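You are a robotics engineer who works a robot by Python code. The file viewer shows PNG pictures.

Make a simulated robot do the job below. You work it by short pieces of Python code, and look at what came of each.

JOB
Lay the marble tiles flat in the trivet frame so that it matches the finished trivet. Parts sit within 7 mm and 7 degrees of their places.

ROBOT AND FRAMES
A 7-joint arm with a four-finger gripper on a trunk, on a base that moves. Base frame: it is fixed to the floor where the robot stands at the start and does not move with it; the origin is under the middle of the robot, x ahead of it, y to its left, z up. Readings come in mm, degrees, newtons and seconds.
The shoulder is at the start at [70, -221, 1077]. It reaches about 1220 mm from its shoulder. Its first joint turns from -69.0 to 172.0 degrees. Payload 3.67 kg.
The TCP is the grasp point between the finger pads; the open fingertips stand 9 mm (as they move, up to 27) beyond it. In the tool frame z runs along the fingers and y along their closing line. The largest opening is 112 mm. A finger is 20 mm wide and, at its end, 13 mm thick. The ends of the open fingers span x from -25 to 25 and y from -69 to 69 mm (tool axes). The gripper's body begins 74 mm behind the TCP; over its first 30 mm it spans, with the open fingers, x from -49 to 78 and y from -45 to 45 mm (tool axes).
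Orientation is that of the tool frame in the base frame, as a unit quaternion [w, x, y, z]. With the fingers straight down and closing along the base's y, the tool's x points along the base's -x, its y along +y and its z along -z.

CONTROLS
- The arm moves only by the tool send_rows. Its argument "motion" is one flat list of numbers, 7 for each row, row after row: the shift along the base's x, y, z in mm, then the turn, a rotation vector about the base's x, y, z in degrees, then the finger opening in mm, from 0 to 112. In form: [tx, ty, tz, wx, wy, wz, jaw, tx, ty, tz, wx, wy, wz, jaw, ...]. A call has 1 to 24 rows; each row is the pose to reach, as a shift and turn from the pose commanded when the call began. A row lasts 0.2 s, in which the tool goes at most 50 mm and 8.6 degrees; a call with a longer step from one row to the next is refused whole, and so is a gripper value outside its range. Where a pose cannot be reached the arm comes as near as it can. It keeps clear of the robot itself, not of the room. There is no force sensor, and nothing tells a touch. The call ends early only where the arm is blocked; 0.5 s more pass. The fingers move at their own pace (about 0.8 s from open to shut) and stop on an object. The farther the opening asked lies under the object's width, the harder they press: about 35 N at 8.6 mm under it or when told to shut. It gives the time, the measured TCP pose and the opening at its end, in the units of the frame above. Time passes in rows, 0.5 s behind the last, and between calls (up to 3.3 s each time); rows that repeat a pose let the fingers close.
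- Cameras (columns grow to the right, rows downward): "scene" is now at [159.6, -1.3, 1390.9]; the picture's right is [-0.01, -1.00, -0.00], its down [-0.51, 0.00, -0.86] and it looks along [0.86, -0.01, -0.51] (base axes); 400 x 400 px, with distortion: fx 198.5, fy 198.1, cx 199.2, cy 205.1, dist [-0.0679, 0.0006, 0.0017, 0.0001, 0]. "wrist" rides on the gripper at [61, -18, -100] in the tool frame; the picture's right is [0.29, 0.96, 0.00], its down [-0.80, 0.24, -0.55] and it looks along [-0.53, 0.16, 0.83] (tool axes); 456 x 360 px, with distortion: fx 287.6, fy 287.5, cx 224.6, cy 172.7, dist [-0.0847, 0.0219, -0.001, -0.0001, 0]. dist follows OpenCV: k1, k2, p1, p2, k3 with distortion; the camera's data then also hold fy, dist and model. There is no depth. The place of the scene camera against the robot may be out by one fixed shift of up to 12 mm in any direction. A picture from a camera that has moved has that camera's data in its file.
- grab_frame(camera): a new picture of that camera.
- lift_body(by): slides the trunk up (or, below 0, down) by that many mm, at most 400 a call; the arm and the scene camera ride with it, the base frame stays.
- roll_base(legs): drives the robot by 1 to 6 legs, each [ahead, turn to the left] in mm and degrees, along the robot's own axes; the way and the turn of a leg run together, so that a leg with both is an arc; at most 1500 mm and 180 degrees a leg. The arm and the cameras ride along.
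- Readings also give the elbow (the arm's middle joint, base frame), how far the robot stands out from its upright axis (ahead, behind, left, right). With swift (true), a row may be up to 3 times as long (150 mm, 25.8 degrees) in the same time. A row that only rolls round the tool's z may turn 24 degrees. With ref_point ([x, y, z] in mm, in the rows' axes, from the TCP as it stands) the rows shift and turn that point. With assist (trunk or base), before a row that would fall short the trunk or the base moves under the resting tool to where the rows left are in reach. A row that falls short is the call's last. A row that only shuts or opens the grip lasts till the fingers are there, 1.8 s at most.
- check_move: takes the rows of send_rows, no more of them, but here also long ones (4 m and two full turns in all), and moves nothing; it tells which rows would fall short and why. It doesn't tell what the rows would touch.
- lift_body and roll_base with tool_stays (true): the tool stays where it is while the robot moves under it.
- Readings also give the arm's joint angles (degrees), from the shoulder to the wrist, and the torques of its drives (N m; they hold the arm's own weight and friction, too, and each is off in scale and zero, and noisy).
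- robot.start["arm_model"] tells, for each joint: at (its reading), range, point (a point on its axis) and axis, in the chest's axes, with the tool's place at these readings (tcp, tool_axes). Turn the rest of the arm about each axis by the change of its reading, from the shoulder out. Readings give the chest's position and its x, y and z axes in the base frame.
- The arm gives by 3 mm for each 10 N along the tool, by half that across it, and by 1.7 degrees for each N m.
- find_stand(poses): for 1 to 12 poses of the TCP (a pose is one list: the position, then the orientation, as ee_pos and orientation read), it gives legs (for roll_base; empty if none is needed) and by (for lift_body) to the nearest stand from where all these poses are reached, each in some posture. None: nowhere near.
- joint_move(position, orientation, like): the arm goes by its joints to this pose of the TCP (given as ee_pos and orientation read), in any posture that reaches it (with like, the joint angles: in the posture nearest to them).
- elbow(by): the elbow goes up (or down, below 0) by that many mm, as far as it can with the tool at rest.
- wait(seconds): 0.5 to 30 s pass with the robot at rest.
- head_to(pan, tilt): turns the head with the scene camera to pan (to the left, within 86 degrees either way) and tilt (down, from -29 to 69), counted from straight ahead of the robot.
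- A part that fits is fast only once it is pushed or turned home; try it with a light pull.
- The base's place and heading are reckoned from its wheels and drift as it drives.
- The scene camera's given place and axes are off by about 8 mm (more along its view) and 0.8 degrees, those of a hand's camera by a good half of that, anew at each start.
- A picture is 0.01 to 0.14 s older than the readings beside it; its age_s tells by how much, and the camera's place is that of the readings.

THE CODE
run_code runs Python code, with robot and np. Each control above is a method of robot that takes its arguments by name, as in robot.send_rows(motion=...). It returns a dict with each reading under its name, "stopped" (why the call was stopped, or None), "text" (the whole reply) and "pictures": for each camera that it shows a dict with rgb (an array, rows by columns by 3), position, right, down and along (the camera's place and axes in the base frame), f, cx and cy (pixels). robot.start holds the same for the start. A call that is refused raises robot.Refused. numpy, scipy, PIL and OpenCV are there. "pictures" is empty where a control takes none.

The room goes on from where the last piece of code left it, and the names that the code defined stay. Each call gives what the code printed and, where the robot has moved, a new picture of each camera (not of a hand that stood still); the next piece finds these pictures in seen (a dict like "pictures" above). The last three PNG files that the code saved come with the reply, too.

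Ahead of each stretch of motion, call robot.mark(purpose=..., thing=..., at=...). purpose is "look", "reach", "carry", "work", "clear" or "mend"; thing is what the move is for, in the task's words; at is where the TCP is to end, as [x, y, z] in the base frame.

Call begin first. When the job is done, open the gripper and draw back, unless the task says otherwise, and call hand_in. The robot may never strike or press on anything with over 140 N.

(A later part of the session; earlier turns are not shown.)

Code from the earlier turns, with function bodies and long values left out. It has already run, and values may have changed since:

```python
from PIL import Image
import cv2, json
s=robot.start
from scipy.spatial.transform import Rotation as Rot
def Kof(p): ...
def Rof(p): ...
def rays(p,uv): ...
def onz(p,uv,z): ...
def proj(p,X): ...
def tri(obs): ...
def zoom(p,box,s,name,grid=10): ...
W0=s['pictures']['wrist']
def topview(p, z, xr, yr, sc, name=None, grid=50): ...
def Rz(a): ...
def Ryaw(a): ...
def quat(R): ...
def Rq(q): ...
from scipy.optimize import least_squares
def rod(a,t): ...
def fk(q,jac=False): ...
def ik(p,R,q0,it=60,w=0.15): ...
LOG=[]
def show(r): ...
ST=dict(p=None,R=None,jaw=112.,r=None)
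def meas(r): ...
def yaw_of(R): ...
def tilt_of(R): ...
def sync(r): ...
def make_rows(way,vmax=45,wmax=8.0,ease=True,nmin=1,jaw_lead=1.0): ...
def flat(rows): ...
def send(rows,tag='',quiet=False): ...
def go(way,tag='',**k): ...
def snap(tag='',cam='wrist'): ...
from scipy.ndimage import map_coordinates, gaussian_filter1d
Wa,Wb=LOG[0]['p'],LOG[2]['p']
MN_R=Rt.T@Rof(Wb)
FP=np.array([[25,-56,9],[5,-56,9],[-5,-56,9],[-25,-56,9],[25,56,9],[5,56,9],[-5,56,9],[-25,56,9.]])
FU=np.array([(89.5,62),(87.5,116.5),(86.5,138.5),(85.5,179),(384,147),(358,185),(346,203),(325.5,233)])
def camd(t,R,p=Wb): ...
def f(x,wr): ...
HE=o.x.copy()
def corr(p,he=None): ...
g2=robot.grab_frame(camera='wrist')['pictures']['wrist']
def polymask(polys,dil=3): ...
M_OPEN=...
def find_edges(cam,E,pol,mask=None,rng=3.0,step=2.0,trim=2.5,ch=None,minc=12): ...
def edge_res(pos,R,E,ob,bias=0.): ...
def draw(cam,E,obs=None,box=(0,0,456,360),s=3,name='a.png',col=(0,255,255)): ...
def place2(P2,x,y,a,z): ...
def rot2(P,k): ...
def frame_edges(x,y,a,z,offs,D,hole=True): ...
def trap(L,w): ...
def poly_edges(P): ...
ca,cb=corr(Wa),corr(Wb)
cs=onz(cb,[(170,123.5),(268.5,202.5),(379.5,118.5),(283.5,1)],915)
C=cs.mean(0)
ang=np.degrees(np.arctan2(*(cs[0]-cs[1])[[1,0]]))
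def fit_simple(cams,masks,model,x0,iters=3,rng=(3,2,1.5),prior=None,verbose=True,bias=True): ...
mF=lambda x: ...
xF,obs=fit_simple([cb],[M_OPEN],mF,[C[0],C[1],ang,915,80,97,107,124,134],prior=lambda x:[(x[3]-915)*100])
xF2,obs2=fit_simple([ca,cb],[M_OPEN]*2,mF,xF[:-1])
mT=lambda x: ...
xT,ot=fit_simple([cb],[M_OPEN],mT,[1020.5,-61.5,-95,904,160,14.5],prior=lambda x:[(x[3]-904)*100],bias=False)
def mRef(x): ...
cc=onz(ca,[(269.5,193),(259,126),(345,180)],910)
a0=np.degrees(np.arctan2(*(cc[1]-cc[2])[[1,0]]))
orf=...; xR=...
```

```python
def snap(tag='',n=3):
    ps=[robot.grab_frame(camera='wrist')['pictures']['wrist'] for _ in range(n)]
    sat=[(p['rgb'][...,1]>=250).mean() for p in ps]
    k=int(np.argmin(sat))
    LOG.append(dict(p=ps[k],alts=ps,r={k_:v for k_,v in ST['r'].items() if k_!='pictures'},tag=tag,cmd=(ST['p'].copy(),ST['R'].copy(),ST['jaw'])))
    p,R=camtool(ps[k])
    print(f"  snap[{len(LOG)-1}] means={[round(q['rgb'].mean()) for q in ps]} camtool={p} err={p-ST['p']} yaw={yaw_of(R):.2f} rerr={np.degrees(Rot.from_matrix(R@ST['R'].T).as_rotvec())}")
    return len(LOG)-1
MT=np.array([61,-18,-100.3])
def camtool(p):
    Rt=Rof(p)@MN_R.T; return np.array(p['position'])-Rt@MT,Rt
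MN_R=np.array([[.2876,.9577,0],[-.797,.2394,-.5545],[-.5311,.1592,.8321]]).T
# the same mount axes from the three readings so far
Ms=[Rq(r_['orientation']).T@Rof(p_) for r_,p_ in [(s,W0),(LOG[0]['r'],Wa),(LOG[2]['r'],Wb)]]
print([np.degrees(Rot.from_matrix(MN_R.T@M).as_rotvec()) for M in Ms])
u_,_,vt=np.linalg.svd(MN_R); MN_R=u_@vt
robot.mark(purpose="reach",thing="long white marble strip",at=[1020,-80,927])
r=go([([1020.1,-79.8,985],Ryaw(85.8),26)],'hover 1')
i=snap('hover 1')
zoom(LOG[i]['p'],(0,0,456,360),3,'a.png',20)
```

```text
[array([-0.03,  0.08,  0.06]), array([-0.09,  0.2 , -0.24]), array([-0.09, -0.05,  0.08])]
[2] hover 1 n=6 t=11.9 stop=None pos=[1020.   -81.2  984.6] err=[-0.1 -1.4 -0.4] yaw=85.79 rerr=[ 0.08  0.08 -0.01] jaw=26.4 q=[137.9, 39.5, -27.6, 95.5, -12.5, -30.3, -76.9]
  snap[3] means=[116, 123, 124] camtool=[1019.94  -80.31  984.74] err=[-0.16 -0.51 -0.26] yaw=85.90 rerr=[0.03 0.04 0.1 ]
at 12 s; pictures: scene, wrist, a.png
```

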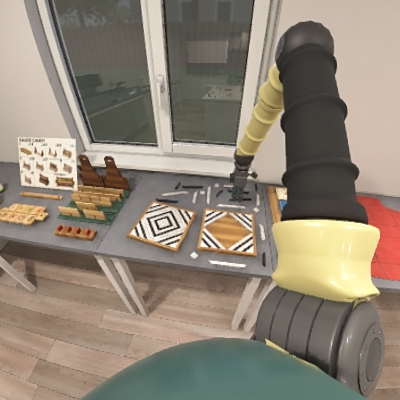

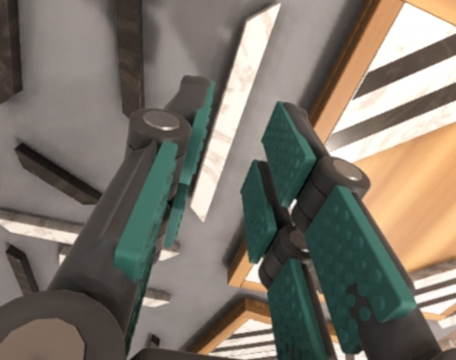

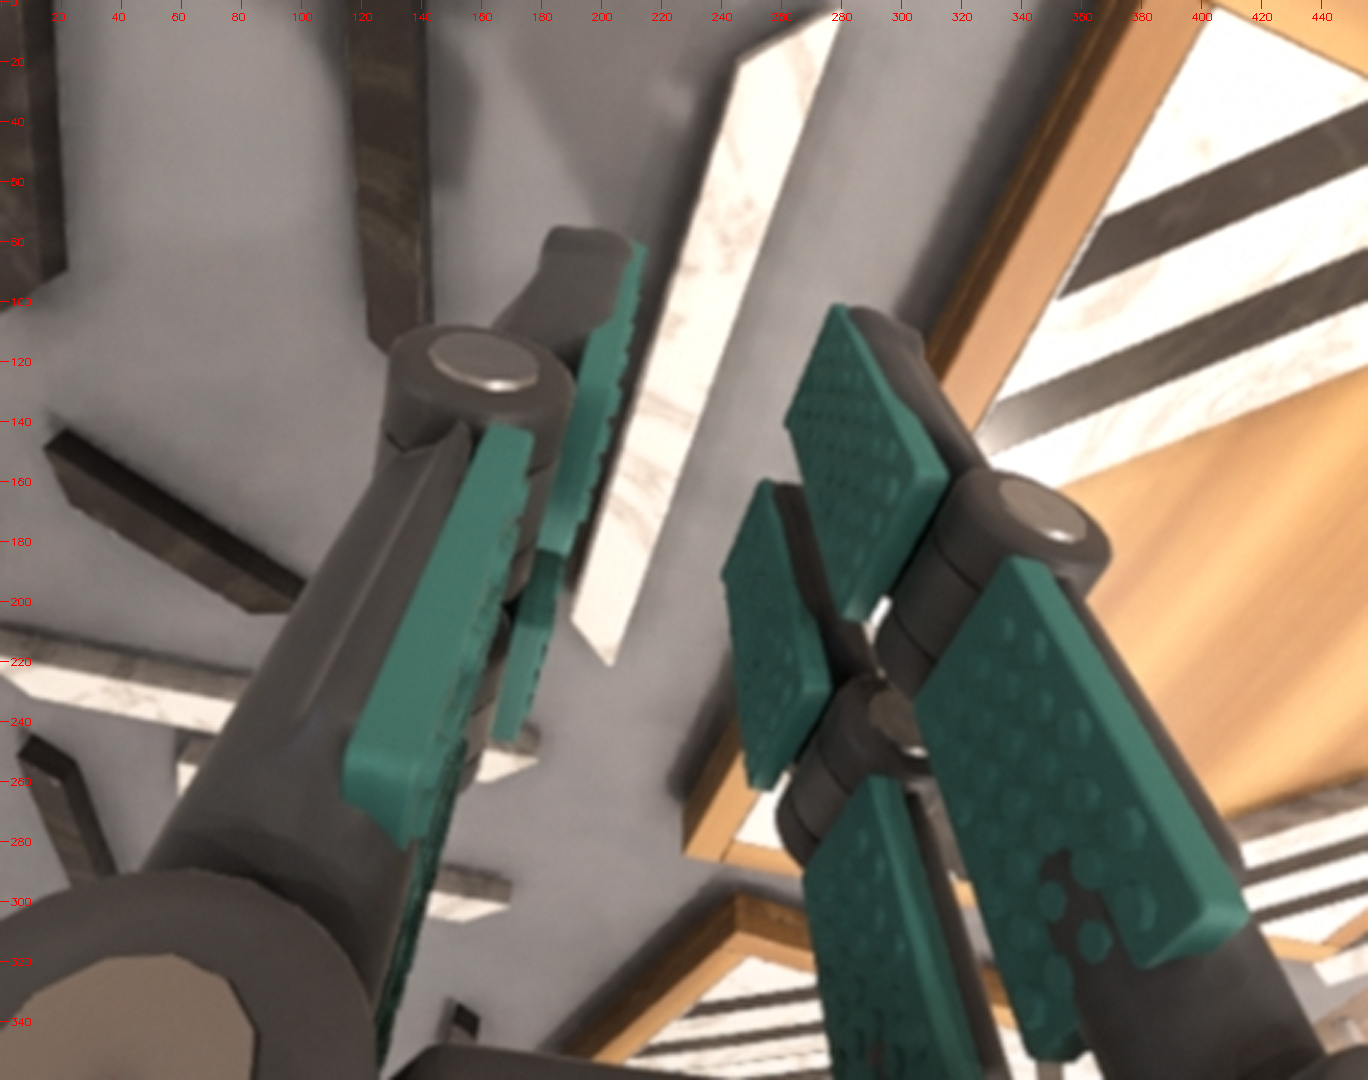

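```python
zoom(LOG[3]['p'],(170,60,320,210),8,'a.png',10)
zoom(LOG[3]['p'],(0,120,200,300),6,'b.png',10)
```

```text
at 12 s; pictures: a.png, b.png
```

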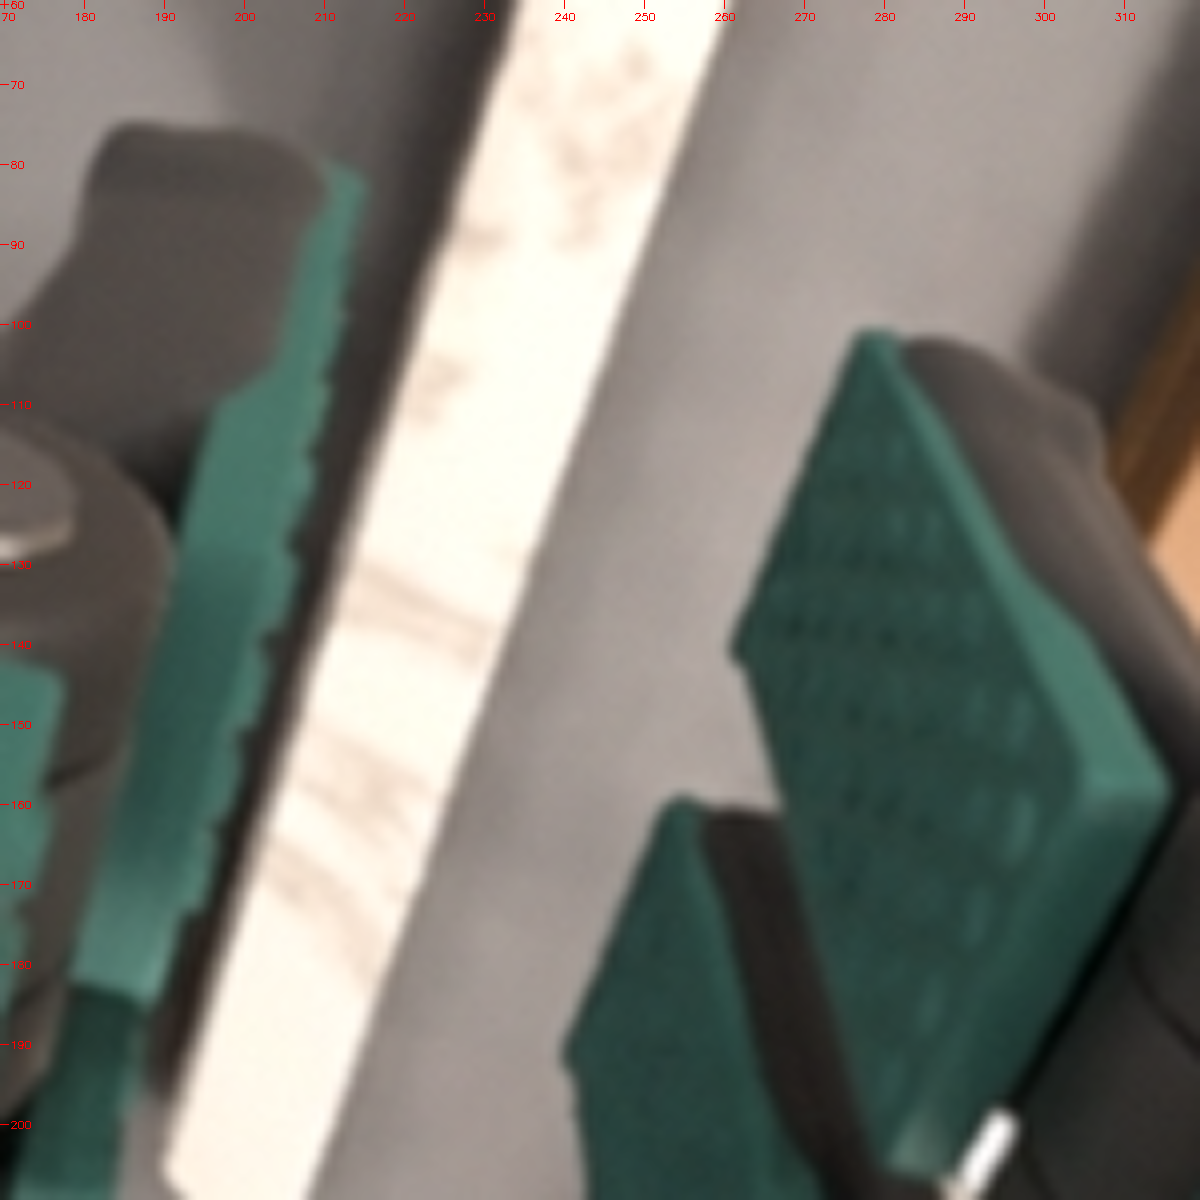

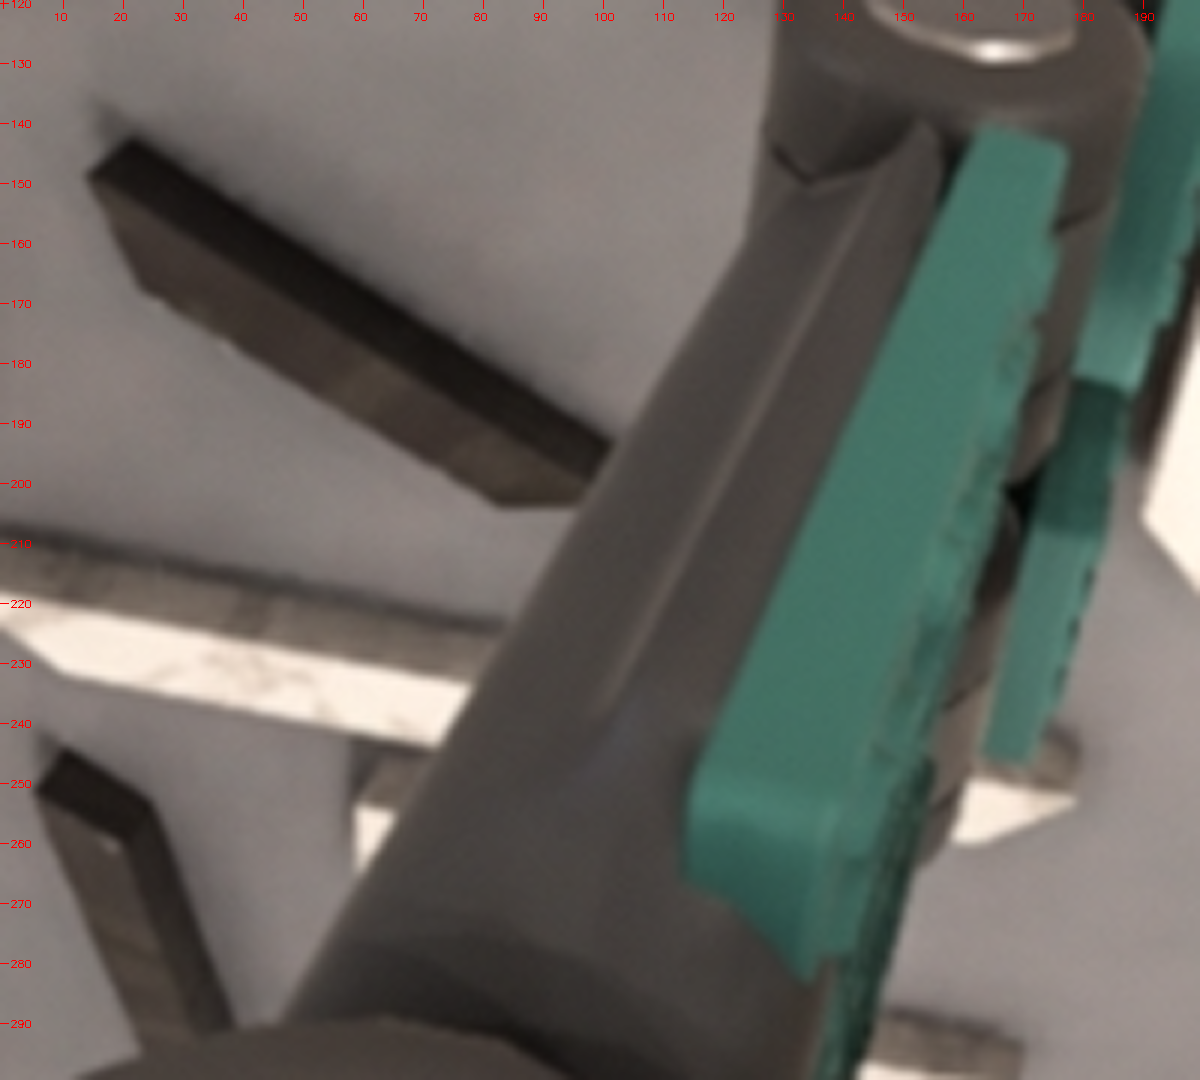

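```python
M_26=polymask([[(0,300),(46,290),(124,160),(129,116),(145,108),(165,108),(179,92),(183,74),(216,80),(187,198),(174,240),(152,264),(125,360),(0,360)],
 [(276,100),(307,110),(310,128),(328,156),(355,162),(370,180),(364,198),(415,285),(416,308),(445,360),(272,360),(268,288),(258,272),(250,262),(240,191),(253,159),(267,160),(260,140)],[(128,360),(142,347),(260,360)]])
HC=np.array([58.16,-18.98,-88.25]); HRv=HE[3:6].copy()
def truecam(p,hc=None,hr=None,dp=None):
    hc=HC if hc is None else hc; hr=HRv if hr is None else hr
    pt,Rt=camtool(p)
    if dp is not None: pt=pt+dp[:3]; Rt=Rot.from_rotvec(np.radians(dp[3:])).as_matrix()@Rt
    return camd(pt+Rt@hc,Rt@MN_R@Rot.from_rotvec(np.radians(hr)).as_matrix(),p)
def toolcam(hc=None,hr=None):
    hc=HC if hc is None else hc; hr=HRv if hr is None else hr
    return camd(hc,MN_R@Rot.from_rotvec(np.radians(hr)).as_matrix())
FU26=np.array([(276.5,100.5),(260.5,140.5),(252.8,159.5),(239.7,191.5),(215.5,81.5)])
def FP26(z,hy,w): return np.array([[w,hy,z],[w-20,hy,z],[20-w,hy,z],[-w,hy,z],[w,-hy,z]])
views=[(0,M_OPEN),(2,M_OPEN),(3,M_26)]
def scene_model(x):
    E1,p1=frame_edges(x[0],x[1],x[2],x[3],x[4:9],2*x[4])
    E2=poly_edges(place2(trap(x[13],x[14]),*x[9:13]))
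    E3,p3=mRef(np.r_[x[15:18],x[3],x[18:22],x[5:9]])
    return np.r_[E1,E2,E3],np.r_[p1,np.ones(4),p3]
x=np.r_[xF2[:9],xT[:6],xR[:3],66.5,52.5,38,24.1]; x[15:17]=onz(truecam(Wa),[proj(ca,xR[[0,1,3]])[0]],914.4)[0,:2]
y=np.r_[x,HC,HRv,0.3,0.3,0.3,26,13.2,np.zeros(18)]
for it in range(3):
    E,pol=scene_model(y[:22])
    obs=[find_edges(truecam(LOG[i]['p'],y[22:25],y[25:28],y[33+6*k:39+6*k]),E,pol,m,rng=[4,2,1.5][it]) for k,(i,m) in enumerate(views)]
    def f(y):
        E,_=scene_model(y[:22]); out=[]
        for k,(i,m) in enumerate(views):
            c=truecam(LOG[i]['p'],y[22:25],y[25:28],y[33+6*k:39+6*k])
            out.append(edge_res(c['position'],Rof(c),E,obs[k],y[28+k])*obs[k]['w'])
        tc=toolcam(y[22:25],y[25:28])
        out+=[(proj(tc,FP)-FU).ravel()*.5,(proj(tc,FP26(y[31],y[32],25))-FU26).ravel()*.5,(y[33:].reshape(-1,6)/[.2,.2,.2,.03,.03,.03]).ravel()*.5,(y[28:31]-.3)]
        return np.concatenate(out)
    o=least_squares(f,y,loss='soft_l1',f_scale=.3); y=o.x
print([len(b['i']) for b in obs],np.median(np.abs(o.fun)))
print('frame',y[:9],'\ntile',y[9:15],'\nref',y[15:22],'\nHC',y[22:25],'HR',y[25:28],'bias',y[28:31],'tipz,halfgap',y[31:33]); print(y[33:].reshape(-1,6)); print(o.fun[-47:-21]*2)
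c3=truecam(LOG[3]['p'],y[22:25],y[25:28],y[45:51])
draw(c3,scene_model(y)[0],obs[2]['uv'])
def vert(cam,top,bot,z):
    X=onz(cam,[top],z)[0]; zs=np.linspace(0,20,201); uv=proj(cam,X-np.outer(zs,[0,0,1])); d=np.linalg.norm(uv-bot,axis=1); return zs[d.argmin()].round(1),d.min().round(2)
print(vert(c3,(13.7,149),(21.8,142.3),y[12]),vert(c3,(5.6,251.5),(10.3,244.2),y[12]),vert(c3,(21,260),(25,252.7),y[12]),vert(c3,(178.8,253),(179.5,244),y[12]))
```

```text
[1182, 1592, 676] 0.07877913551230298
frame [846.49 -28.89 -50.75 916.5   80.72  95.1  107.11 122.72 134.67] 
tile [1018.49  -60.77  -94.36  908.27  157.39   13.6 ] 
ref [872.78 278.73 -61.88  65.92  52.43  37.67  24.17] 
HC [ 58.2  -19.36 -88.19] HR [-0.38 -0.08  0.21] bias [0.33 0.29 0.29] tipz,halfgap [26.4  13.19]
[[-0.02 -0.08 -0.06 -0.05 -0.02 -0.06]
 [-0.1   0.92  0.05  0.03  0.    0.06]
 [ 0.18 -0.06  0.01 -0.02  0.06  0.  ]]
[ 0.33 -0.06 -0.06 -0.47  0.13  0.86  0.06  0.88 -0.05 -0.66 -0.29  0.55 -0.03 -0.19 -0.57  0.32  0.61 -0.74 -0.16  0.41  0.07 -0.33 -0.2   0.2   0.09  0.03]
(np.float64(9.7), np.float64(0.06)) (np.float64(8.2), np.float64(0.71)) (np.float64(8.1), np.float64(0.85)) (np.float64(10.1), np.float64(0.72))
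at 12 s; pictures: a.png
```

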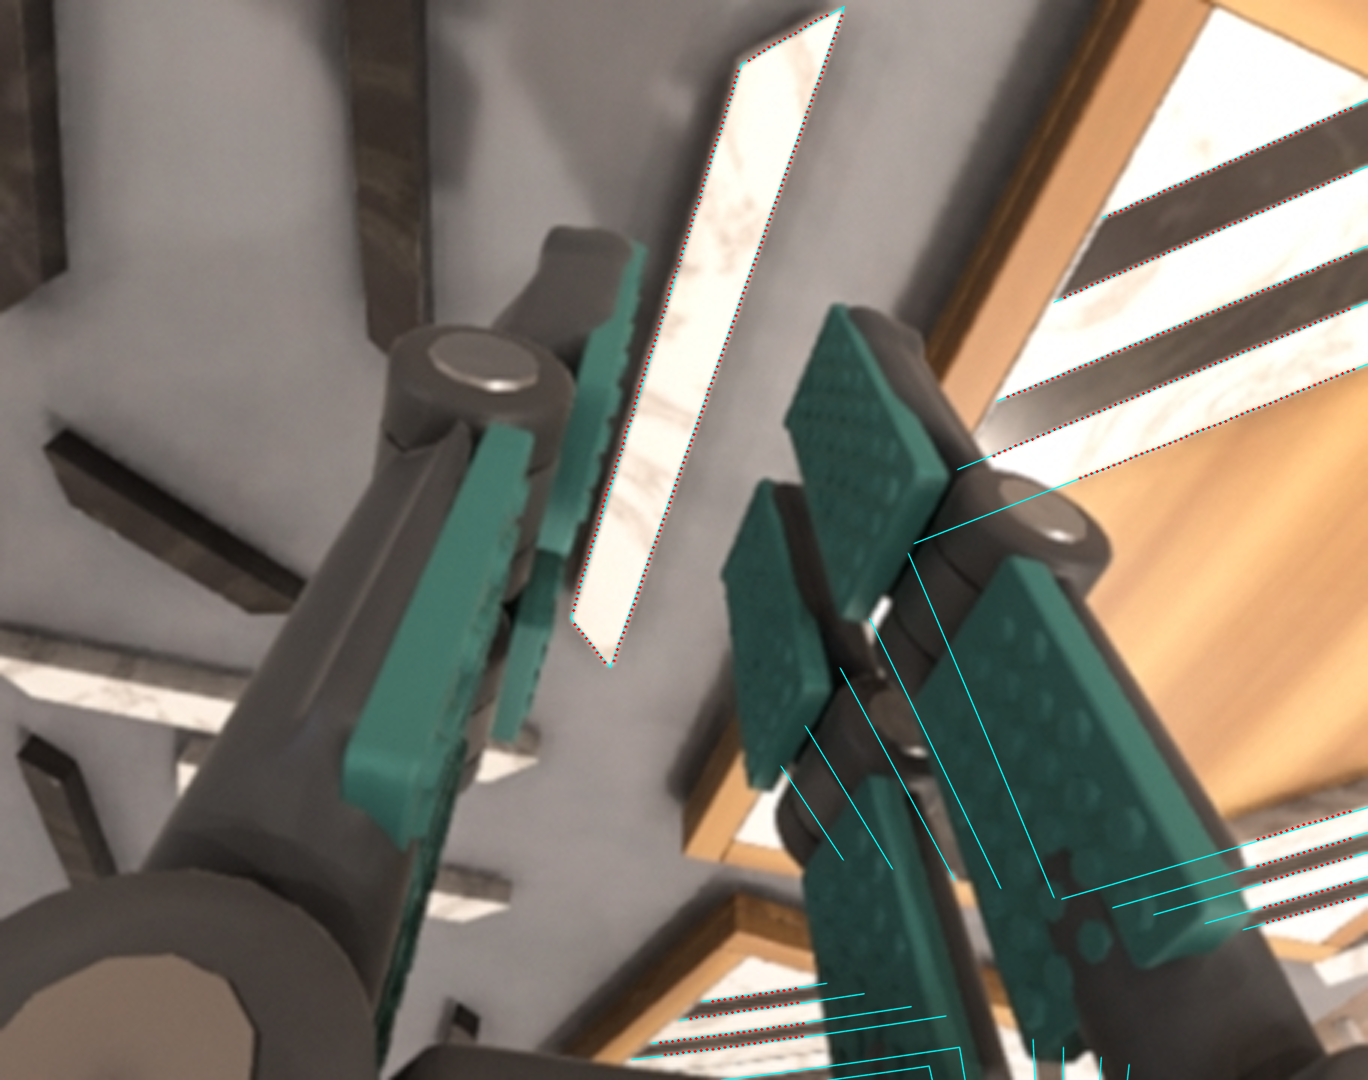

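```python
HC=y[22:25].copy(); HRv=y[25:28].copy(); FR=y[:9].copy(); T1=y[9:15].copy(); Y0=y.copy()
import matplotlib; matplotlib.use('Agg'); import matplotlib.pyplot as plt
def sideprof(cam,A,B,ax,lab):
    ds=np.arange(-4,16,.1); pr=[]
    for d in ds:
        uv=proj(cam,A+np.outer(np.linspace(0,1,40),B-A)-[0,0,d])
        pr.append([map_coordinates(cam['rgb'][...,c].astype(float),[uv[:,1],uv[:,0]],order=1).mean() for c in range(3)])
    pr=np.array(pr)
    for c,k in enumerate('rgb'): ax.plot(ds,pr[:,c],k)
    ax.set_title(lab); ax.grid(); ax.set_xticks(range(-4,16,2))
fig,ax=plt.subplots(2,3,figsize=(15,8)); ax=ax.ravel()
A,B=onz(c3,[(6,220),(70,232)],908.3); sideprof(c3,A,B,ax[0],'white long')
A,B=onz(c3,[(20,152.5),(88,194.5)],908.3); sideprof(c3,A,B,ax[1],'black short')
A,B=onz(c3,[(149,295.5),(167,299.5)],908.3); sideprof(c3,A,B,ax[2],'white med')
c2=truecam(LOG[2]['p'],dp=y[39:45])
for k,a in ((1,ax[3]),(2,ax[4])):
    A,B=place2(rot2([[FR[4],-50],[FR[4],50]],k),*FR[:4]); sideprof(c2,A,B,a,'hole')
A,B=place2(rot2([[FR[4],45],[FR[4],70]],2),*FR[:4]); A,B=onz(c3,[(420,279),(452,269.5)],916.5); sideprof(c3,A,B,ax[5],'hole close')
plt.tight_layout(); plt.savefig('a.png'); plt.close()
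```

```text
Traceback (most recent call last):
  File "code22", line 3, in <module>
    import matplotlib; matplotlib.use('Agg'); import matplotlib.pyplot as plt
    ^^^^^^^^^^^^^^^^^
ModuleNotFoundError: No module named 'matplotlib'
at 12 s; pictures: none, as the robot has not moved
```

```python
def sideprof(cam,A,B,lab):
    ds=np.arange(-2,14.1,.5); pr=[]
    for d in ds:
        uv=proj(cam,A+np.outer(np.linspace(0,1,40),B-A)-[0,0,d])
        pr.append([map_coordinates(cam['rgb'][...,c].astype(float),[uv[:,1],uv[:,0]],order=1).mean() for c in range(3)])
    pr=np.array(pr); print(lab); print(' d  ',' '.join('%4.1f'%d for d in ds)); print(' G  ',' '.join('%4d'%v for v in pr[:,1])); print(' B/R',' '.join('%4d'%v for v in 100*pr[:,2]/pr[:,0]))
A,B=onz(c3,[(6,220),(70,232)],908.3); sideprof(c3,A,B,'white long')
A,B=onz(c3,[(20,152.5),(88,194.5)],908.3); sideprof(c3,A,B,'black short')
A,B=onz(c3,[(149,295.5),(167,299.5)],908.3); sideprof(c3,A,B,'white med')
c2=truecam(LOG[2]['p'],dp=y[39:45])
for k in (1,2):
    A,B=place2(rot2([[FR[4],-50],[FR[4],50]],k),*FR[:4]); sideprof(c2,A,B,'hole')
A,B=onz(c3,[(420,279),(452,269.5)],916.5); sideprof(c3,A,B,'hole close')
```

```text
white long
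 d   -2.0 -1.5 -1.0 -0.5  0.0  0.5  1.0  1.5  2.0  2.5  3.0  3.5  4.0  4.5  5.0  5.5  6.0  6.5  7.0  7.5  8.0  8.5  9.0  9.5 10.0 10.5 11.0 11.5 12.0 12.5 13.0 13.5 14.0
 G    228  223  211  193  169  145  125  111  105  102  101   99   98   96   95   94   93   91   90   88   85   81   76   71   68   66   66   69   73   78   85   92   98
 B/R   87   87   87   86   85   83   81   80   80   80   80   80   81   81   81   81   81   81   82   82   82   83   83   84   85   85   86   87   88   89   89   90   90
black short
 d   -2.0 -1.5 -1.0 -0.5  0.0  0.5  1.0  1.5  2.0  2.5  3.0  3.5  4.0  4.5  5.0  5.5  6.0  6.5  7.0  7.5  8.0  8.5  9.0  9.5 10.0 10.5 11.0 11.5 12.0 12.5 13.0 13.5 14.0
 G     54   53   51   47   42   35   30   26   24   24   23   23   22   21   21   20   20   19   19   19   22   29   39   51   61   69   74   79   83   87   91   94   96
 B/R   77   77   78   78   77   76   75   75   75   76   76   76   76   76   76   75   75   75   75   75   78   83   87   89   90   91   91   91   92   91   91   91   91
white med
 d   -2.0 -1.5 -1.0 -0.5  0.0  0.5  1.0  1.5  2.0  2.5  3.0  3.5  4.0  4.5  5.0  5.5  6.0  6.5  7.0  7.5  8.0  8.5  9.0  9.5 10.0 10.5 11.0 11.5 12.0 12.5 13.0 13.5 14.0
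 G    166  143  123  110  102   98   96   95   94   93   92   91   90   89   87   84   81   79   77   78   81   85   91   98  105  111  116  121  124  126  128  130  132
 B/R   85   83   81   80   79   79   79   80   80   80   80   80   80   80   80   80   81   81   82   84   85   87   88   88   89   89   90   90   90   90   90   90   90
hole
 d   -2.0 -1.5 -1.0 -0.5  0.0  0.5  1.0  1.5  2.0  2.5  3.0  3.5  4.0  4.5  5.0  5.5  6.0  6.5  7.0  7.5  8.0  8.5  9.0  9.5 10.0 10.5 11.0 11.5 12.0 12.5 13.0 13.5 14.0
 G    209  205  200  193  186  179  171  163  156  149  143  138  134  131  129  127  125  124  124  123  123  122  122  121  121  120  120  120  120  120  120  120  120
 B/R   86   85   85   84   83   82   81   79   78   77   75   74   72   71   70   69   67   66   65   64   62   61   60   58   57   56   55   53   52   51   51   50   49
hole
 d   -2.0 -1.5 -1.0 -0.5  0.0  0.5  1.0  1.5  2.0  2.5  3.0  3.5  4.0  4.5  5.0  5.5  6.0  6.5  7.0  7.5  8.0  8.5  9.0  9.5 10.0 10.5 11.0 11.5 12.0 12.5 13.0 13.5 14.0
 G    227  221  212  201  189  175  162  149  137  128  120  115  112  110  109  108  108  107  106  105  104  102  101  100   99   98   98   98   98   99  100  102  105
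 B/R   93   93   92   90   89   87   85   83   81   78   76   75   74   73   72   71   70   69   68   67   65   64   62   60   58   56   54   53   52   51   50   50   49
hole close
 d   -2.0 -1.5 -1.0 -0.5  0.0  0.5  1.0  1.5  2.0  2.5  3.0  3.5  4.0  4.5  5.0  5.5  6.0  6.5  7.0  7.5  8.0  8.5  9.0  9.5 10.0 10.5 11.0 11.5 12.0 12.5 13.0 13.5 14.0
 G    248  245  238  222  198  171  148  135  129  127  125  124  123  121  120  118  117  116  114  110  107  103   99   98   99  102  107  114  122  132  142  150  158
 B/R   92   91   90   87   84   81   77   74   72   72   72   72   72   72   73   73   73   73   72   71   68   65   60   56   52   50   48   47   47   48   49   49   50
at 12 s; pictures: none, as the robot has not moved
```

```python
robot.mark(purpose="reach",thing="long white marble strip",at=[1017,-79,930.5])
yaw=T1[3-1]+180
R=Ryaw(yaw); pg=np.r_[T1[:2],930.6]+R[:,0]*18+np.array([.15,.4,.1])
rows=[(ST['p']+(pg-ST['p'])*u+np.r_[(pg-ST['p'])[:2]*(1-u)*.6,0],R,26) for u in (.45,.85,1)]
r=send(rows,'down 1'); i=snap('down 1')
c=truecam(LOG[i]['p'])
x,ob=fit_simple([c],[M_26],mT,T1,prior=lambda x:[(x[5]-13.6)*1,(x[4]-157.4)*1],rng=(4,2,1.5))
pt,Rt=camtool(LOG[i]['p']); print('tile in tool',Rt.T@(np.r_[x[0],x[1],x[3]]-pt),x[2]+180-yaw_of(Rt))
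draw(c,mT(x)[0],ob[0]['uv'])
```

```text
[3] down 1 n=3 t=13.6 stop=None pos=[1015.9  -79.5  931.4] err=[-1.37 -1.18  0.7 ] yaw=85.79 rerr=[0.08 0.08 0.15] jaw=26.4 q=[132.2, 41.7, -24.4, 94.0, -12.8, -26.8, -76.6]
  snap[4] means=[115, 112, 116] camtool=[1015.24  -78.15  930.13] err=[-2.03  0.16 -0.57] yaw=85.82 rerr=[-0.    0.14  0.18]
n 279 med 0.085 x [1017.88  -61.4   -94.33  907.94  157.39   13.85   -0.26]
tile in tool [-16.9   -1.46  22.18] -0.15321232742340385
at 14 s; pictures: scene, wrist, a.png
```

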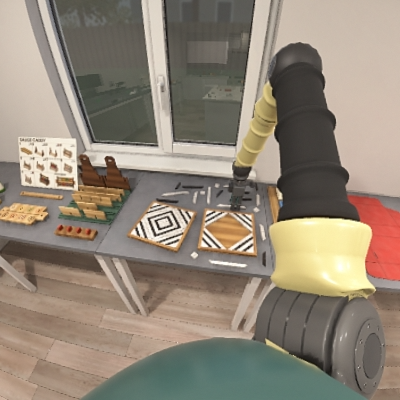

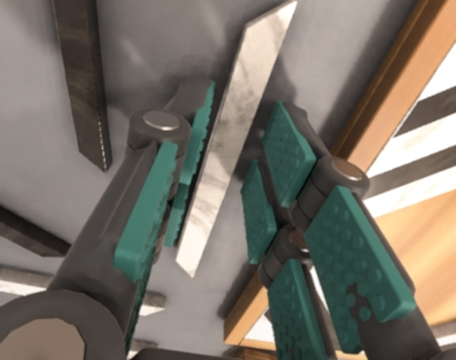

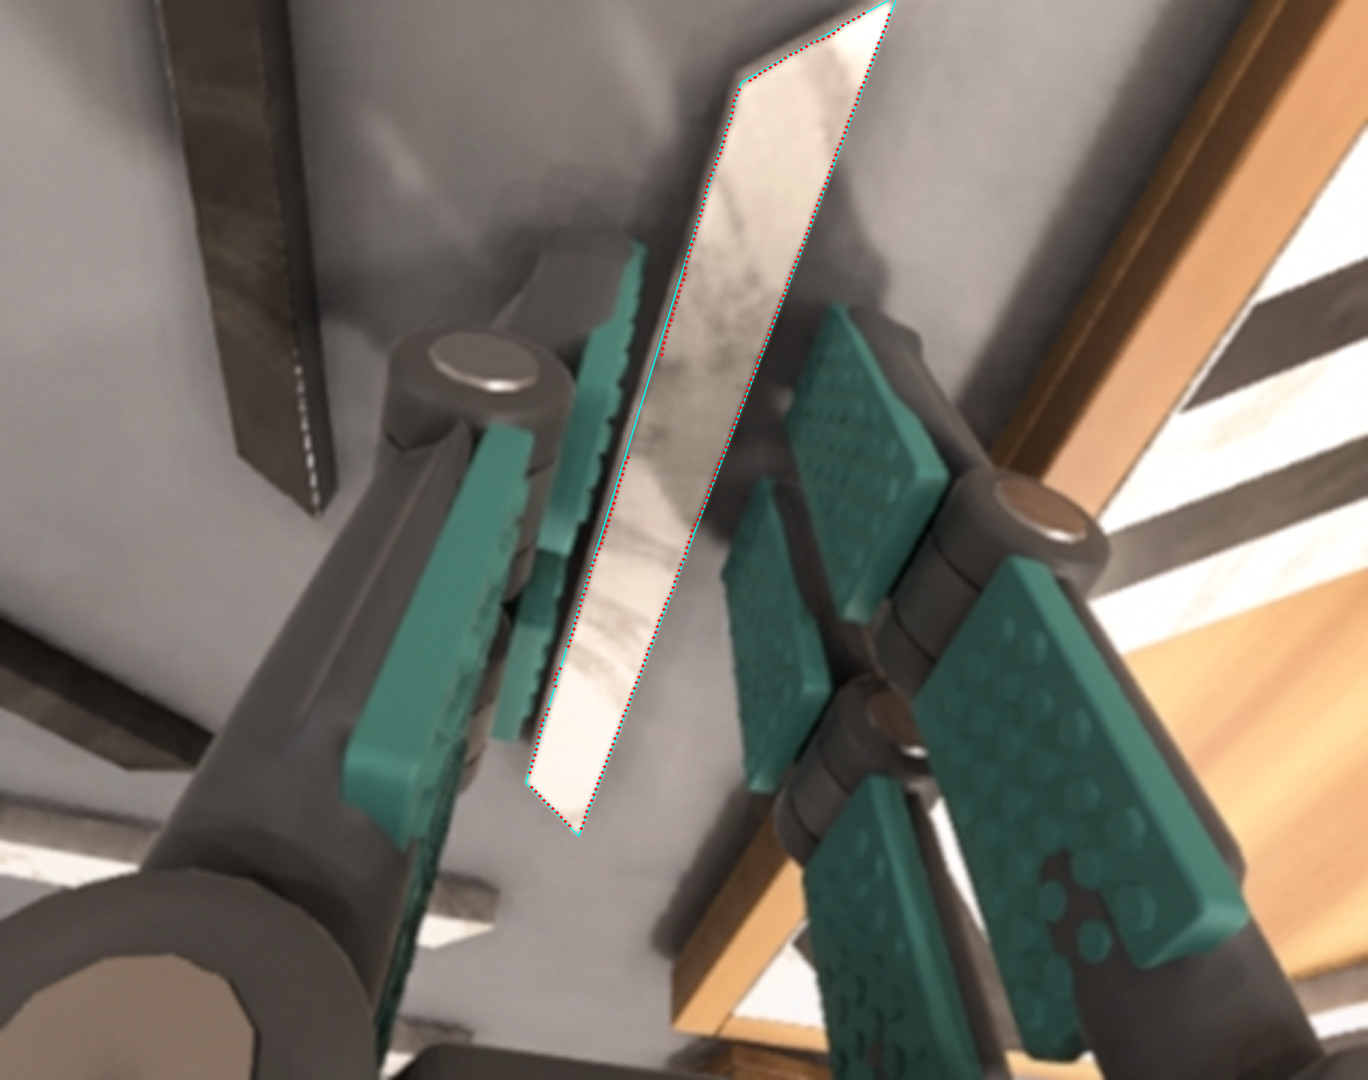

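```python
p,R=ST['p'].copy(),ST['R']
robot.mark(purpose="carry",thing="long white marble strip",at=[815,15,940])
rows=[(p,R,9),(p+[0,0,6],R,9),(p+[0,0,22],R,9),(p+[-8,4,36],R,9)]
r=send(rows[:1],'close 1')
r=send(rows[1:],'lift 1'); i=snap('lift 1')
zoom(LOG[i]['p'],(0,0,456,360),3,'a.png',20)
```

```text
[4] close 1 n=1 t=14.2 stop=None pos=[1017.2  -77.1  931.3] err=[-0.07  1.22  0.6 ] yaw=85.79 rerr=[0.08 0.08 0.15] jaw=13.8 q=[132.1, 41.7, -24.3, 93.9, -12.8, -27.0, -76.6]
[4] lift 1 n=3 t=15.4 stop=None pos=[1008.5  -74.3  965.8] err=[-0.77  0.02 -0.9 ] yaw=85.79 rerr=[0.08 0.08 0.15] jaw=13.8 q=[136.4, 39.8, -26.6, 96.5, -12.9, -28.2, -76.1]
  snap[5] means=[114, 116, 109] camtool=[1008.13  -73.95  966.74] err=[-1.14  0.37  0.04] yaw=85.79 rerr=[-0.    0.17  0.16]
at 15 s; pictures: scene, wrist, a.png
```

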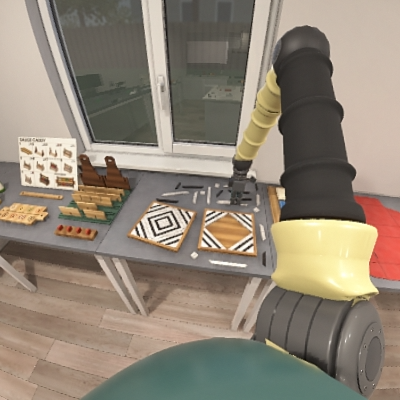

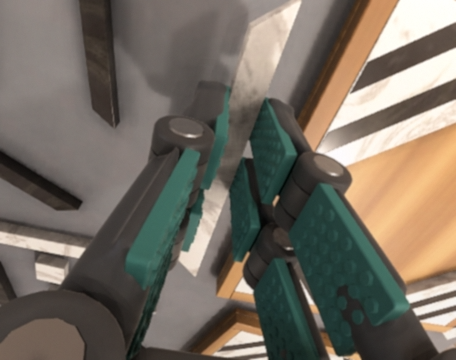

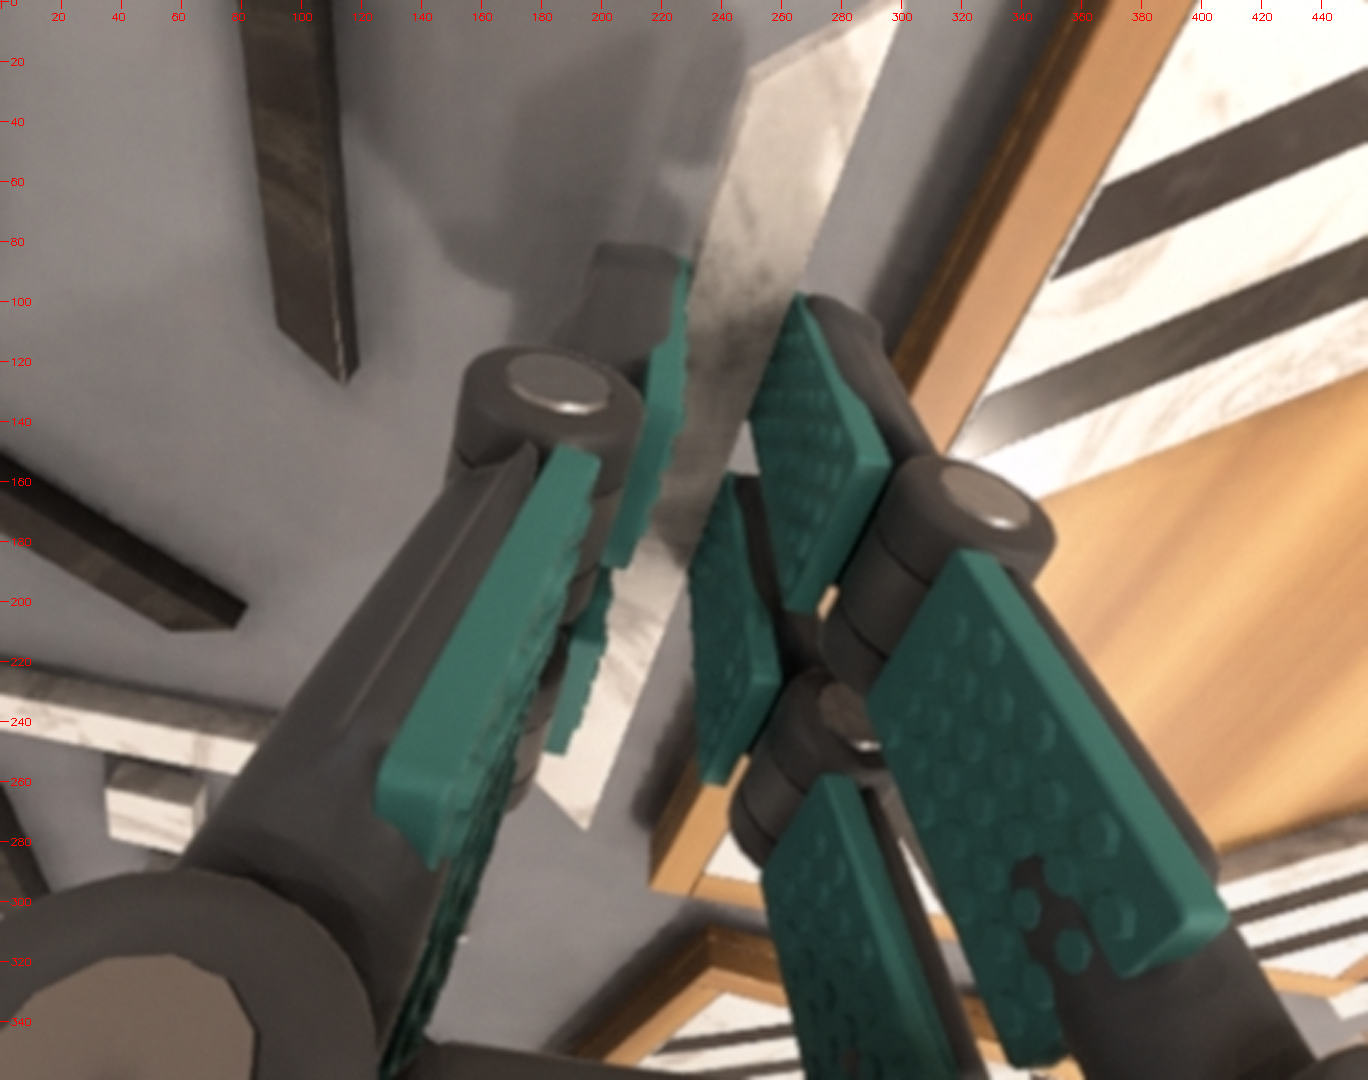

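```python
GL=np.array([(0,300),(58,289),(146,170),(152,128),(162,116),(188,114),(195,100),(198,80),(230,85),(228,140),(212,188),(203,192),(202,214),(189,251),(181,252),(172,270),(128,360),(0,360)],float)
GR=np.array([(264,97),(293,107),(296,126),(312,151),(338,158),(352,176),(346,194),(407,288),(409,308),(440,360),(263,360),(253,290),(243,268),(233,260),(229,190),(242,157),(251,157),(249,138)],float)
GB=np.array([(128,360),(142,347),(260,360)],float)
def gmask(jaw,dil=3):
    d=(jaw-13.8)/12.6
    L=GL.copy(); L[2:16]+=np.array([-17,-5.5])*d; Rr=GR.copy(); Rr+=np.array([13,3.5])*d
    P=[L,Rr,GB]
    if abs(d)>.2:
        L2=GL.copy(); L2[2:16]+=np.array([-24,-7.5])*d; R2=GR+np.array([19,5])*d; P+=[L2,R2]
    return polymask(P,dil)
def tool_tile(P2,h):
    """h: x,y,z of the top face's reference point in the tool frame, yaw, pitch, roll. Works in an upright copy of the tool frame (x, -y, -z)"""
    R=Rot.from_euler('zyx',[h[3],h[4],h[5]],degrees=True).as_matrix()
    return np.c_[P2,np.zeros(len(P2))]@R.T+h[:3]
UP=np.diag([1.,-1,-1])      # upright copy of the tool frame
def upcam(p):
    t=toolcam(); return camd(UP@t['position'],UP@Rof(t),p)
def fit_held(i,P2,h0,dark=False,sig=(9,9,.5,9,.3,.3),rng=(5,2.5,1.5),show=None,minc=6,b0=.15):
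    c=upcam(LOG[i]['p']); m=gmask(LOG[i]['r']['gripper_width'],2); x=np.r_[h0,b0]; Rc=Rof(c)
    for rg in rng:
        E=poly_edges(tool_tile(P2,x[:6]))
        ob=find_edges(c,E,np.zeros(4) if dark else np.ones(4),m,rng=rg,minc=minc)
        def f(x): return np.r_[edge_res(c['position'],Rc,poly_edges(tool_tile(P2,x[:6])),ob,x[6])*ob['w'],(x[:6]-h0)/sig*.5,(x[6]-b0)*2]
        o=least_squares(f,x,loss='soft_l1',f_scale=.15); x=o.x
    print('  held',x,'n',np.bincount(ob['i'],minlength=4),'med',np.median(np.abs(o.fun)).round(3))
    if show: draw(c,poly_edges(tool_tile(P2,x[:6])),ob['uv'],(150,0,340,300),4,show)
    return x[:6]
P1=trap(157.4,13.6)
# long side on tool +y, that is on -y of the upright copy: yaw 0
h1=fit_held(5,P1,np.array([-16.9,0,-22.2,0,0,0]),show='a.png')
```

```text
held [-16.85  -0.09 -23.13  -0.14  -0.1    0.01  -0.07] n [89 23 30 10] med 0.055
at 15 s; pictures: a.png
```

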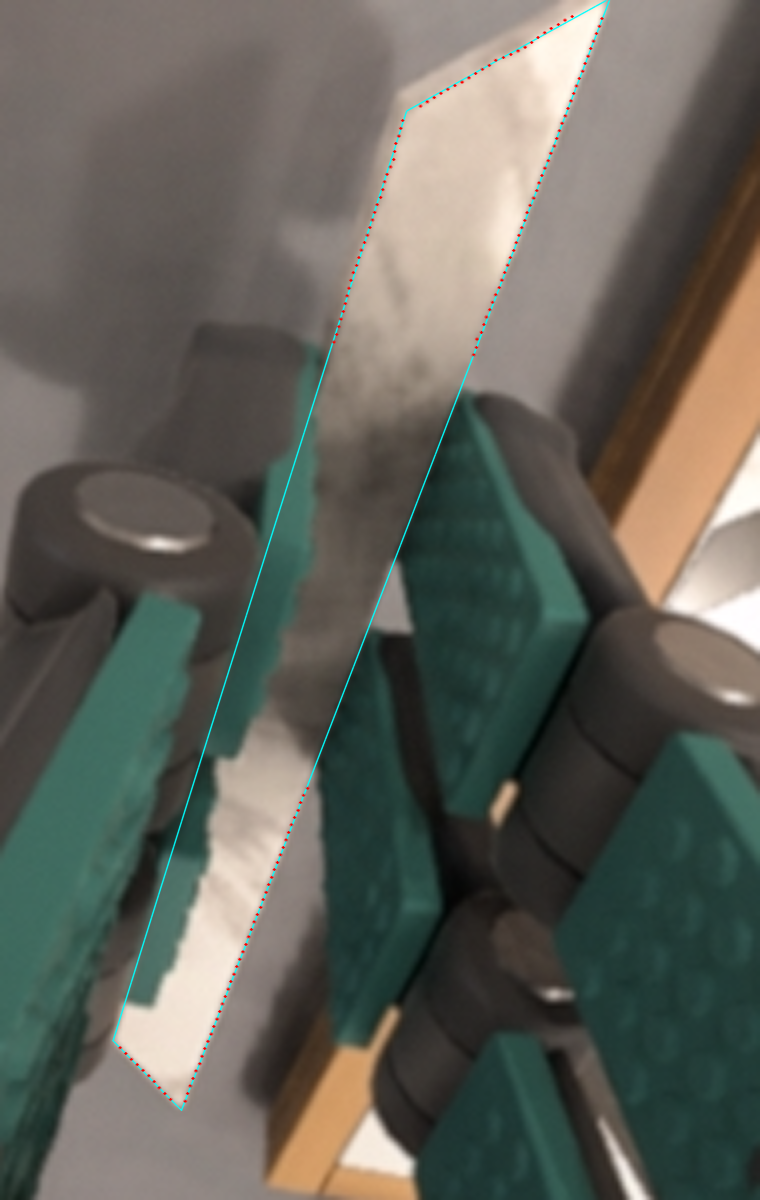

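```python
TH=9.2
def hR(h): return Rot.from_euler('zyx',[h[3],h[4],h[5]],degrees=True).as_matrix()
def tool_for(h,x,y,a,ztop,level=False):
    """tool pose that puts the held tile's reference point at x,y,ztop with heading a"""
    RU=Rz(a)@hR(h).T if level else Rz(a-h[3])
    return np.array([x,y,ztop])-RU@h[:3],RU@UP
def slot(k,off,along=0.):
    n=FR[2]+90*k; c,s_=np.cos(np.radians(n)),np.sin(np.radians(n))
    return FR[0]+c*off-s_*along,FR[1]+s_*off+c*along,n+90
def to_frame(X): return (np.array(X)-[FR[0],FR[1],FR[3]])@Rz(FR[2])
def prism_mask(cam,P3,th=TH,dil=3):
    pts=np.r_[P3,P3-[0,0,th]]; pts=np.concatenate([a+np.outer(np.linspace(0,1,8),b-a) for a,b in poly_edges(pts)])
    return polymask([cv2.convexHull(proj(cam,pts).astype(np.float32)).reshape(-1,2)],dil)
def loc(i,held=None,extra=None,hole=True,show=None,rng=(5,2.5,1.5),sr=.06,verbose=True,mask=None):
    """the hand's true pose from the frame's fixed edges"""
    p=LOG[i]['p']; jaw=LOG[i]['r']['gripper_width']
    m=(gmask(jaw) if jaw<50 else M_OPEN.copy()) if mask is None else mask.copy()
    if held is not None: m|=prism_mask(upcam(p),tool_tile(*held))
    E,pol=frame_edges(*FR[:4],FR[4:9],2*FR[4],hole=hole)
    if extra is not None and len(extra[0]): E=np.r_[E,extra[0]]; pol=np.r_[pol,extra[1]]
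    x=np.r_[np.zeros(6),.3]
    for rg in rng:
        ob=find_edges(truecam(p,dp=x[:6]),E,pol,m,rng=rg)
        def f(x):
            c=truecam(p,dp=x[:6]); return np.r_[edge_res(c['position'],Rof(c),E,ob,x[6])*ob['w'],x[:3]/1.5*.3,x[3:6]/sr*1.0,(x[6]-.3)]
        o=least_squares(f,x,loss=lambda z:rho(z,7),f_scale=.2); x=o.x
    pt,Rt=camtool(p); pt=pt+x[:3]; Rt=Rot.from_rotvec(np.radians(x[3:6])).as_matrix()@Rt
    LOG[i].update(dp=x[:6],obs=ob,E=E,pol=pol,true=(pt,Rt),bias=x[6])
    sd=np.sqrt(np.diag(np.linalg.inv(o.jac.T@o.jac)))*.4
    if verbose: print(f"  loc[{i}] dp={x} n={len(ob['i'])} med={np.median(np.abs(o.fun)):.3f} sd={sd[:3]} true-cmd={pt-LOG[i]['cmd'][0]} yaw-cmd={yaw_of(Rt)-yaw_of(LOG[i]['cmd'][1]):.2f}")
    if show: draw(truecam(p,dp=x[:6]),E,ob['uv'],name=show)
    return pt,Rt
def rho(z,npri):
    t=1+z; r=np.array([2*(np.sqrt(t)-1),t**-.5,-.5*t**-1.5])
    r[0,-npri:]=z[-npri:]; r[1,-npri:]=1; r[2,-npri:]=0
    return r
def held_world(pose,P2,h): return tool_tile(P2,h)@(pose[1]@UP).T+pose[0]
sx,sy,sa=slot(2,FR[4]-.8-6.8)
pt,Rt=tool_for(h1,sx,sy,sa,FR[3]+TH+3.5); print(pt,yaw_of(Rt))
robot.mark(purpose="carry",thing="long white marble strip",at=list(pt-[0,0,9]))
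r=go([(pt+[0,0,14]+(ST['p']-pt)*[.1,.1,0],Rz(4)@Rt,9),(pt,Rt,9,20)],'over slot 1'); i=snap('over slot 1')
h1b=fit_held(i,P1,h1)
pose=loc(i,(P1,h1b),show='a.png'); print(to_frame(held_world(pose,P1,h1b)))
```

```text
[787.27  16.97 952.33] 39.395356852332775
[5] over slot 1 n=8 t=18.2 stop=None pos=[788.3  16.3 953.7] err=[ 1.03 -0.67  1.37] yaw=39.26 rerr=[ 0.19 -0.18 -0.13] jaw=13.8 q=[136.3, 24.8, -24.7, 126.4, 11.4, -4.6, -40.5]
  snap[6] means=[133, 127, 125] camtool=[786.8   16.   952.85] err=[-0.46 -0.97  0.52] yaw=39.30 rerr=[ 0.19 -0.11 -0.1 ]
  held [-17.78   0.68 -23.17   0.24  -1.99  -0.     1.37] n [85 17 23  8] med 0.086
  loc[6] dp=[ 0.78  3.48 -1.46 -0.    0.02  0.02  0.41] n=229 med=0.150 sd=[0.32 0.44 0.37] true-cmd=[ 0.32  2.52 -0.94] yaw-cmd=-0.08
[[-81.33  81.47   9.31]
 [-80.48 -75.85  14.26]
 [-66.96 -62.18  13.81]
 [-67.66  67.95   9.72]]
at 18 s; pictures: scene, wrist, a.png
```

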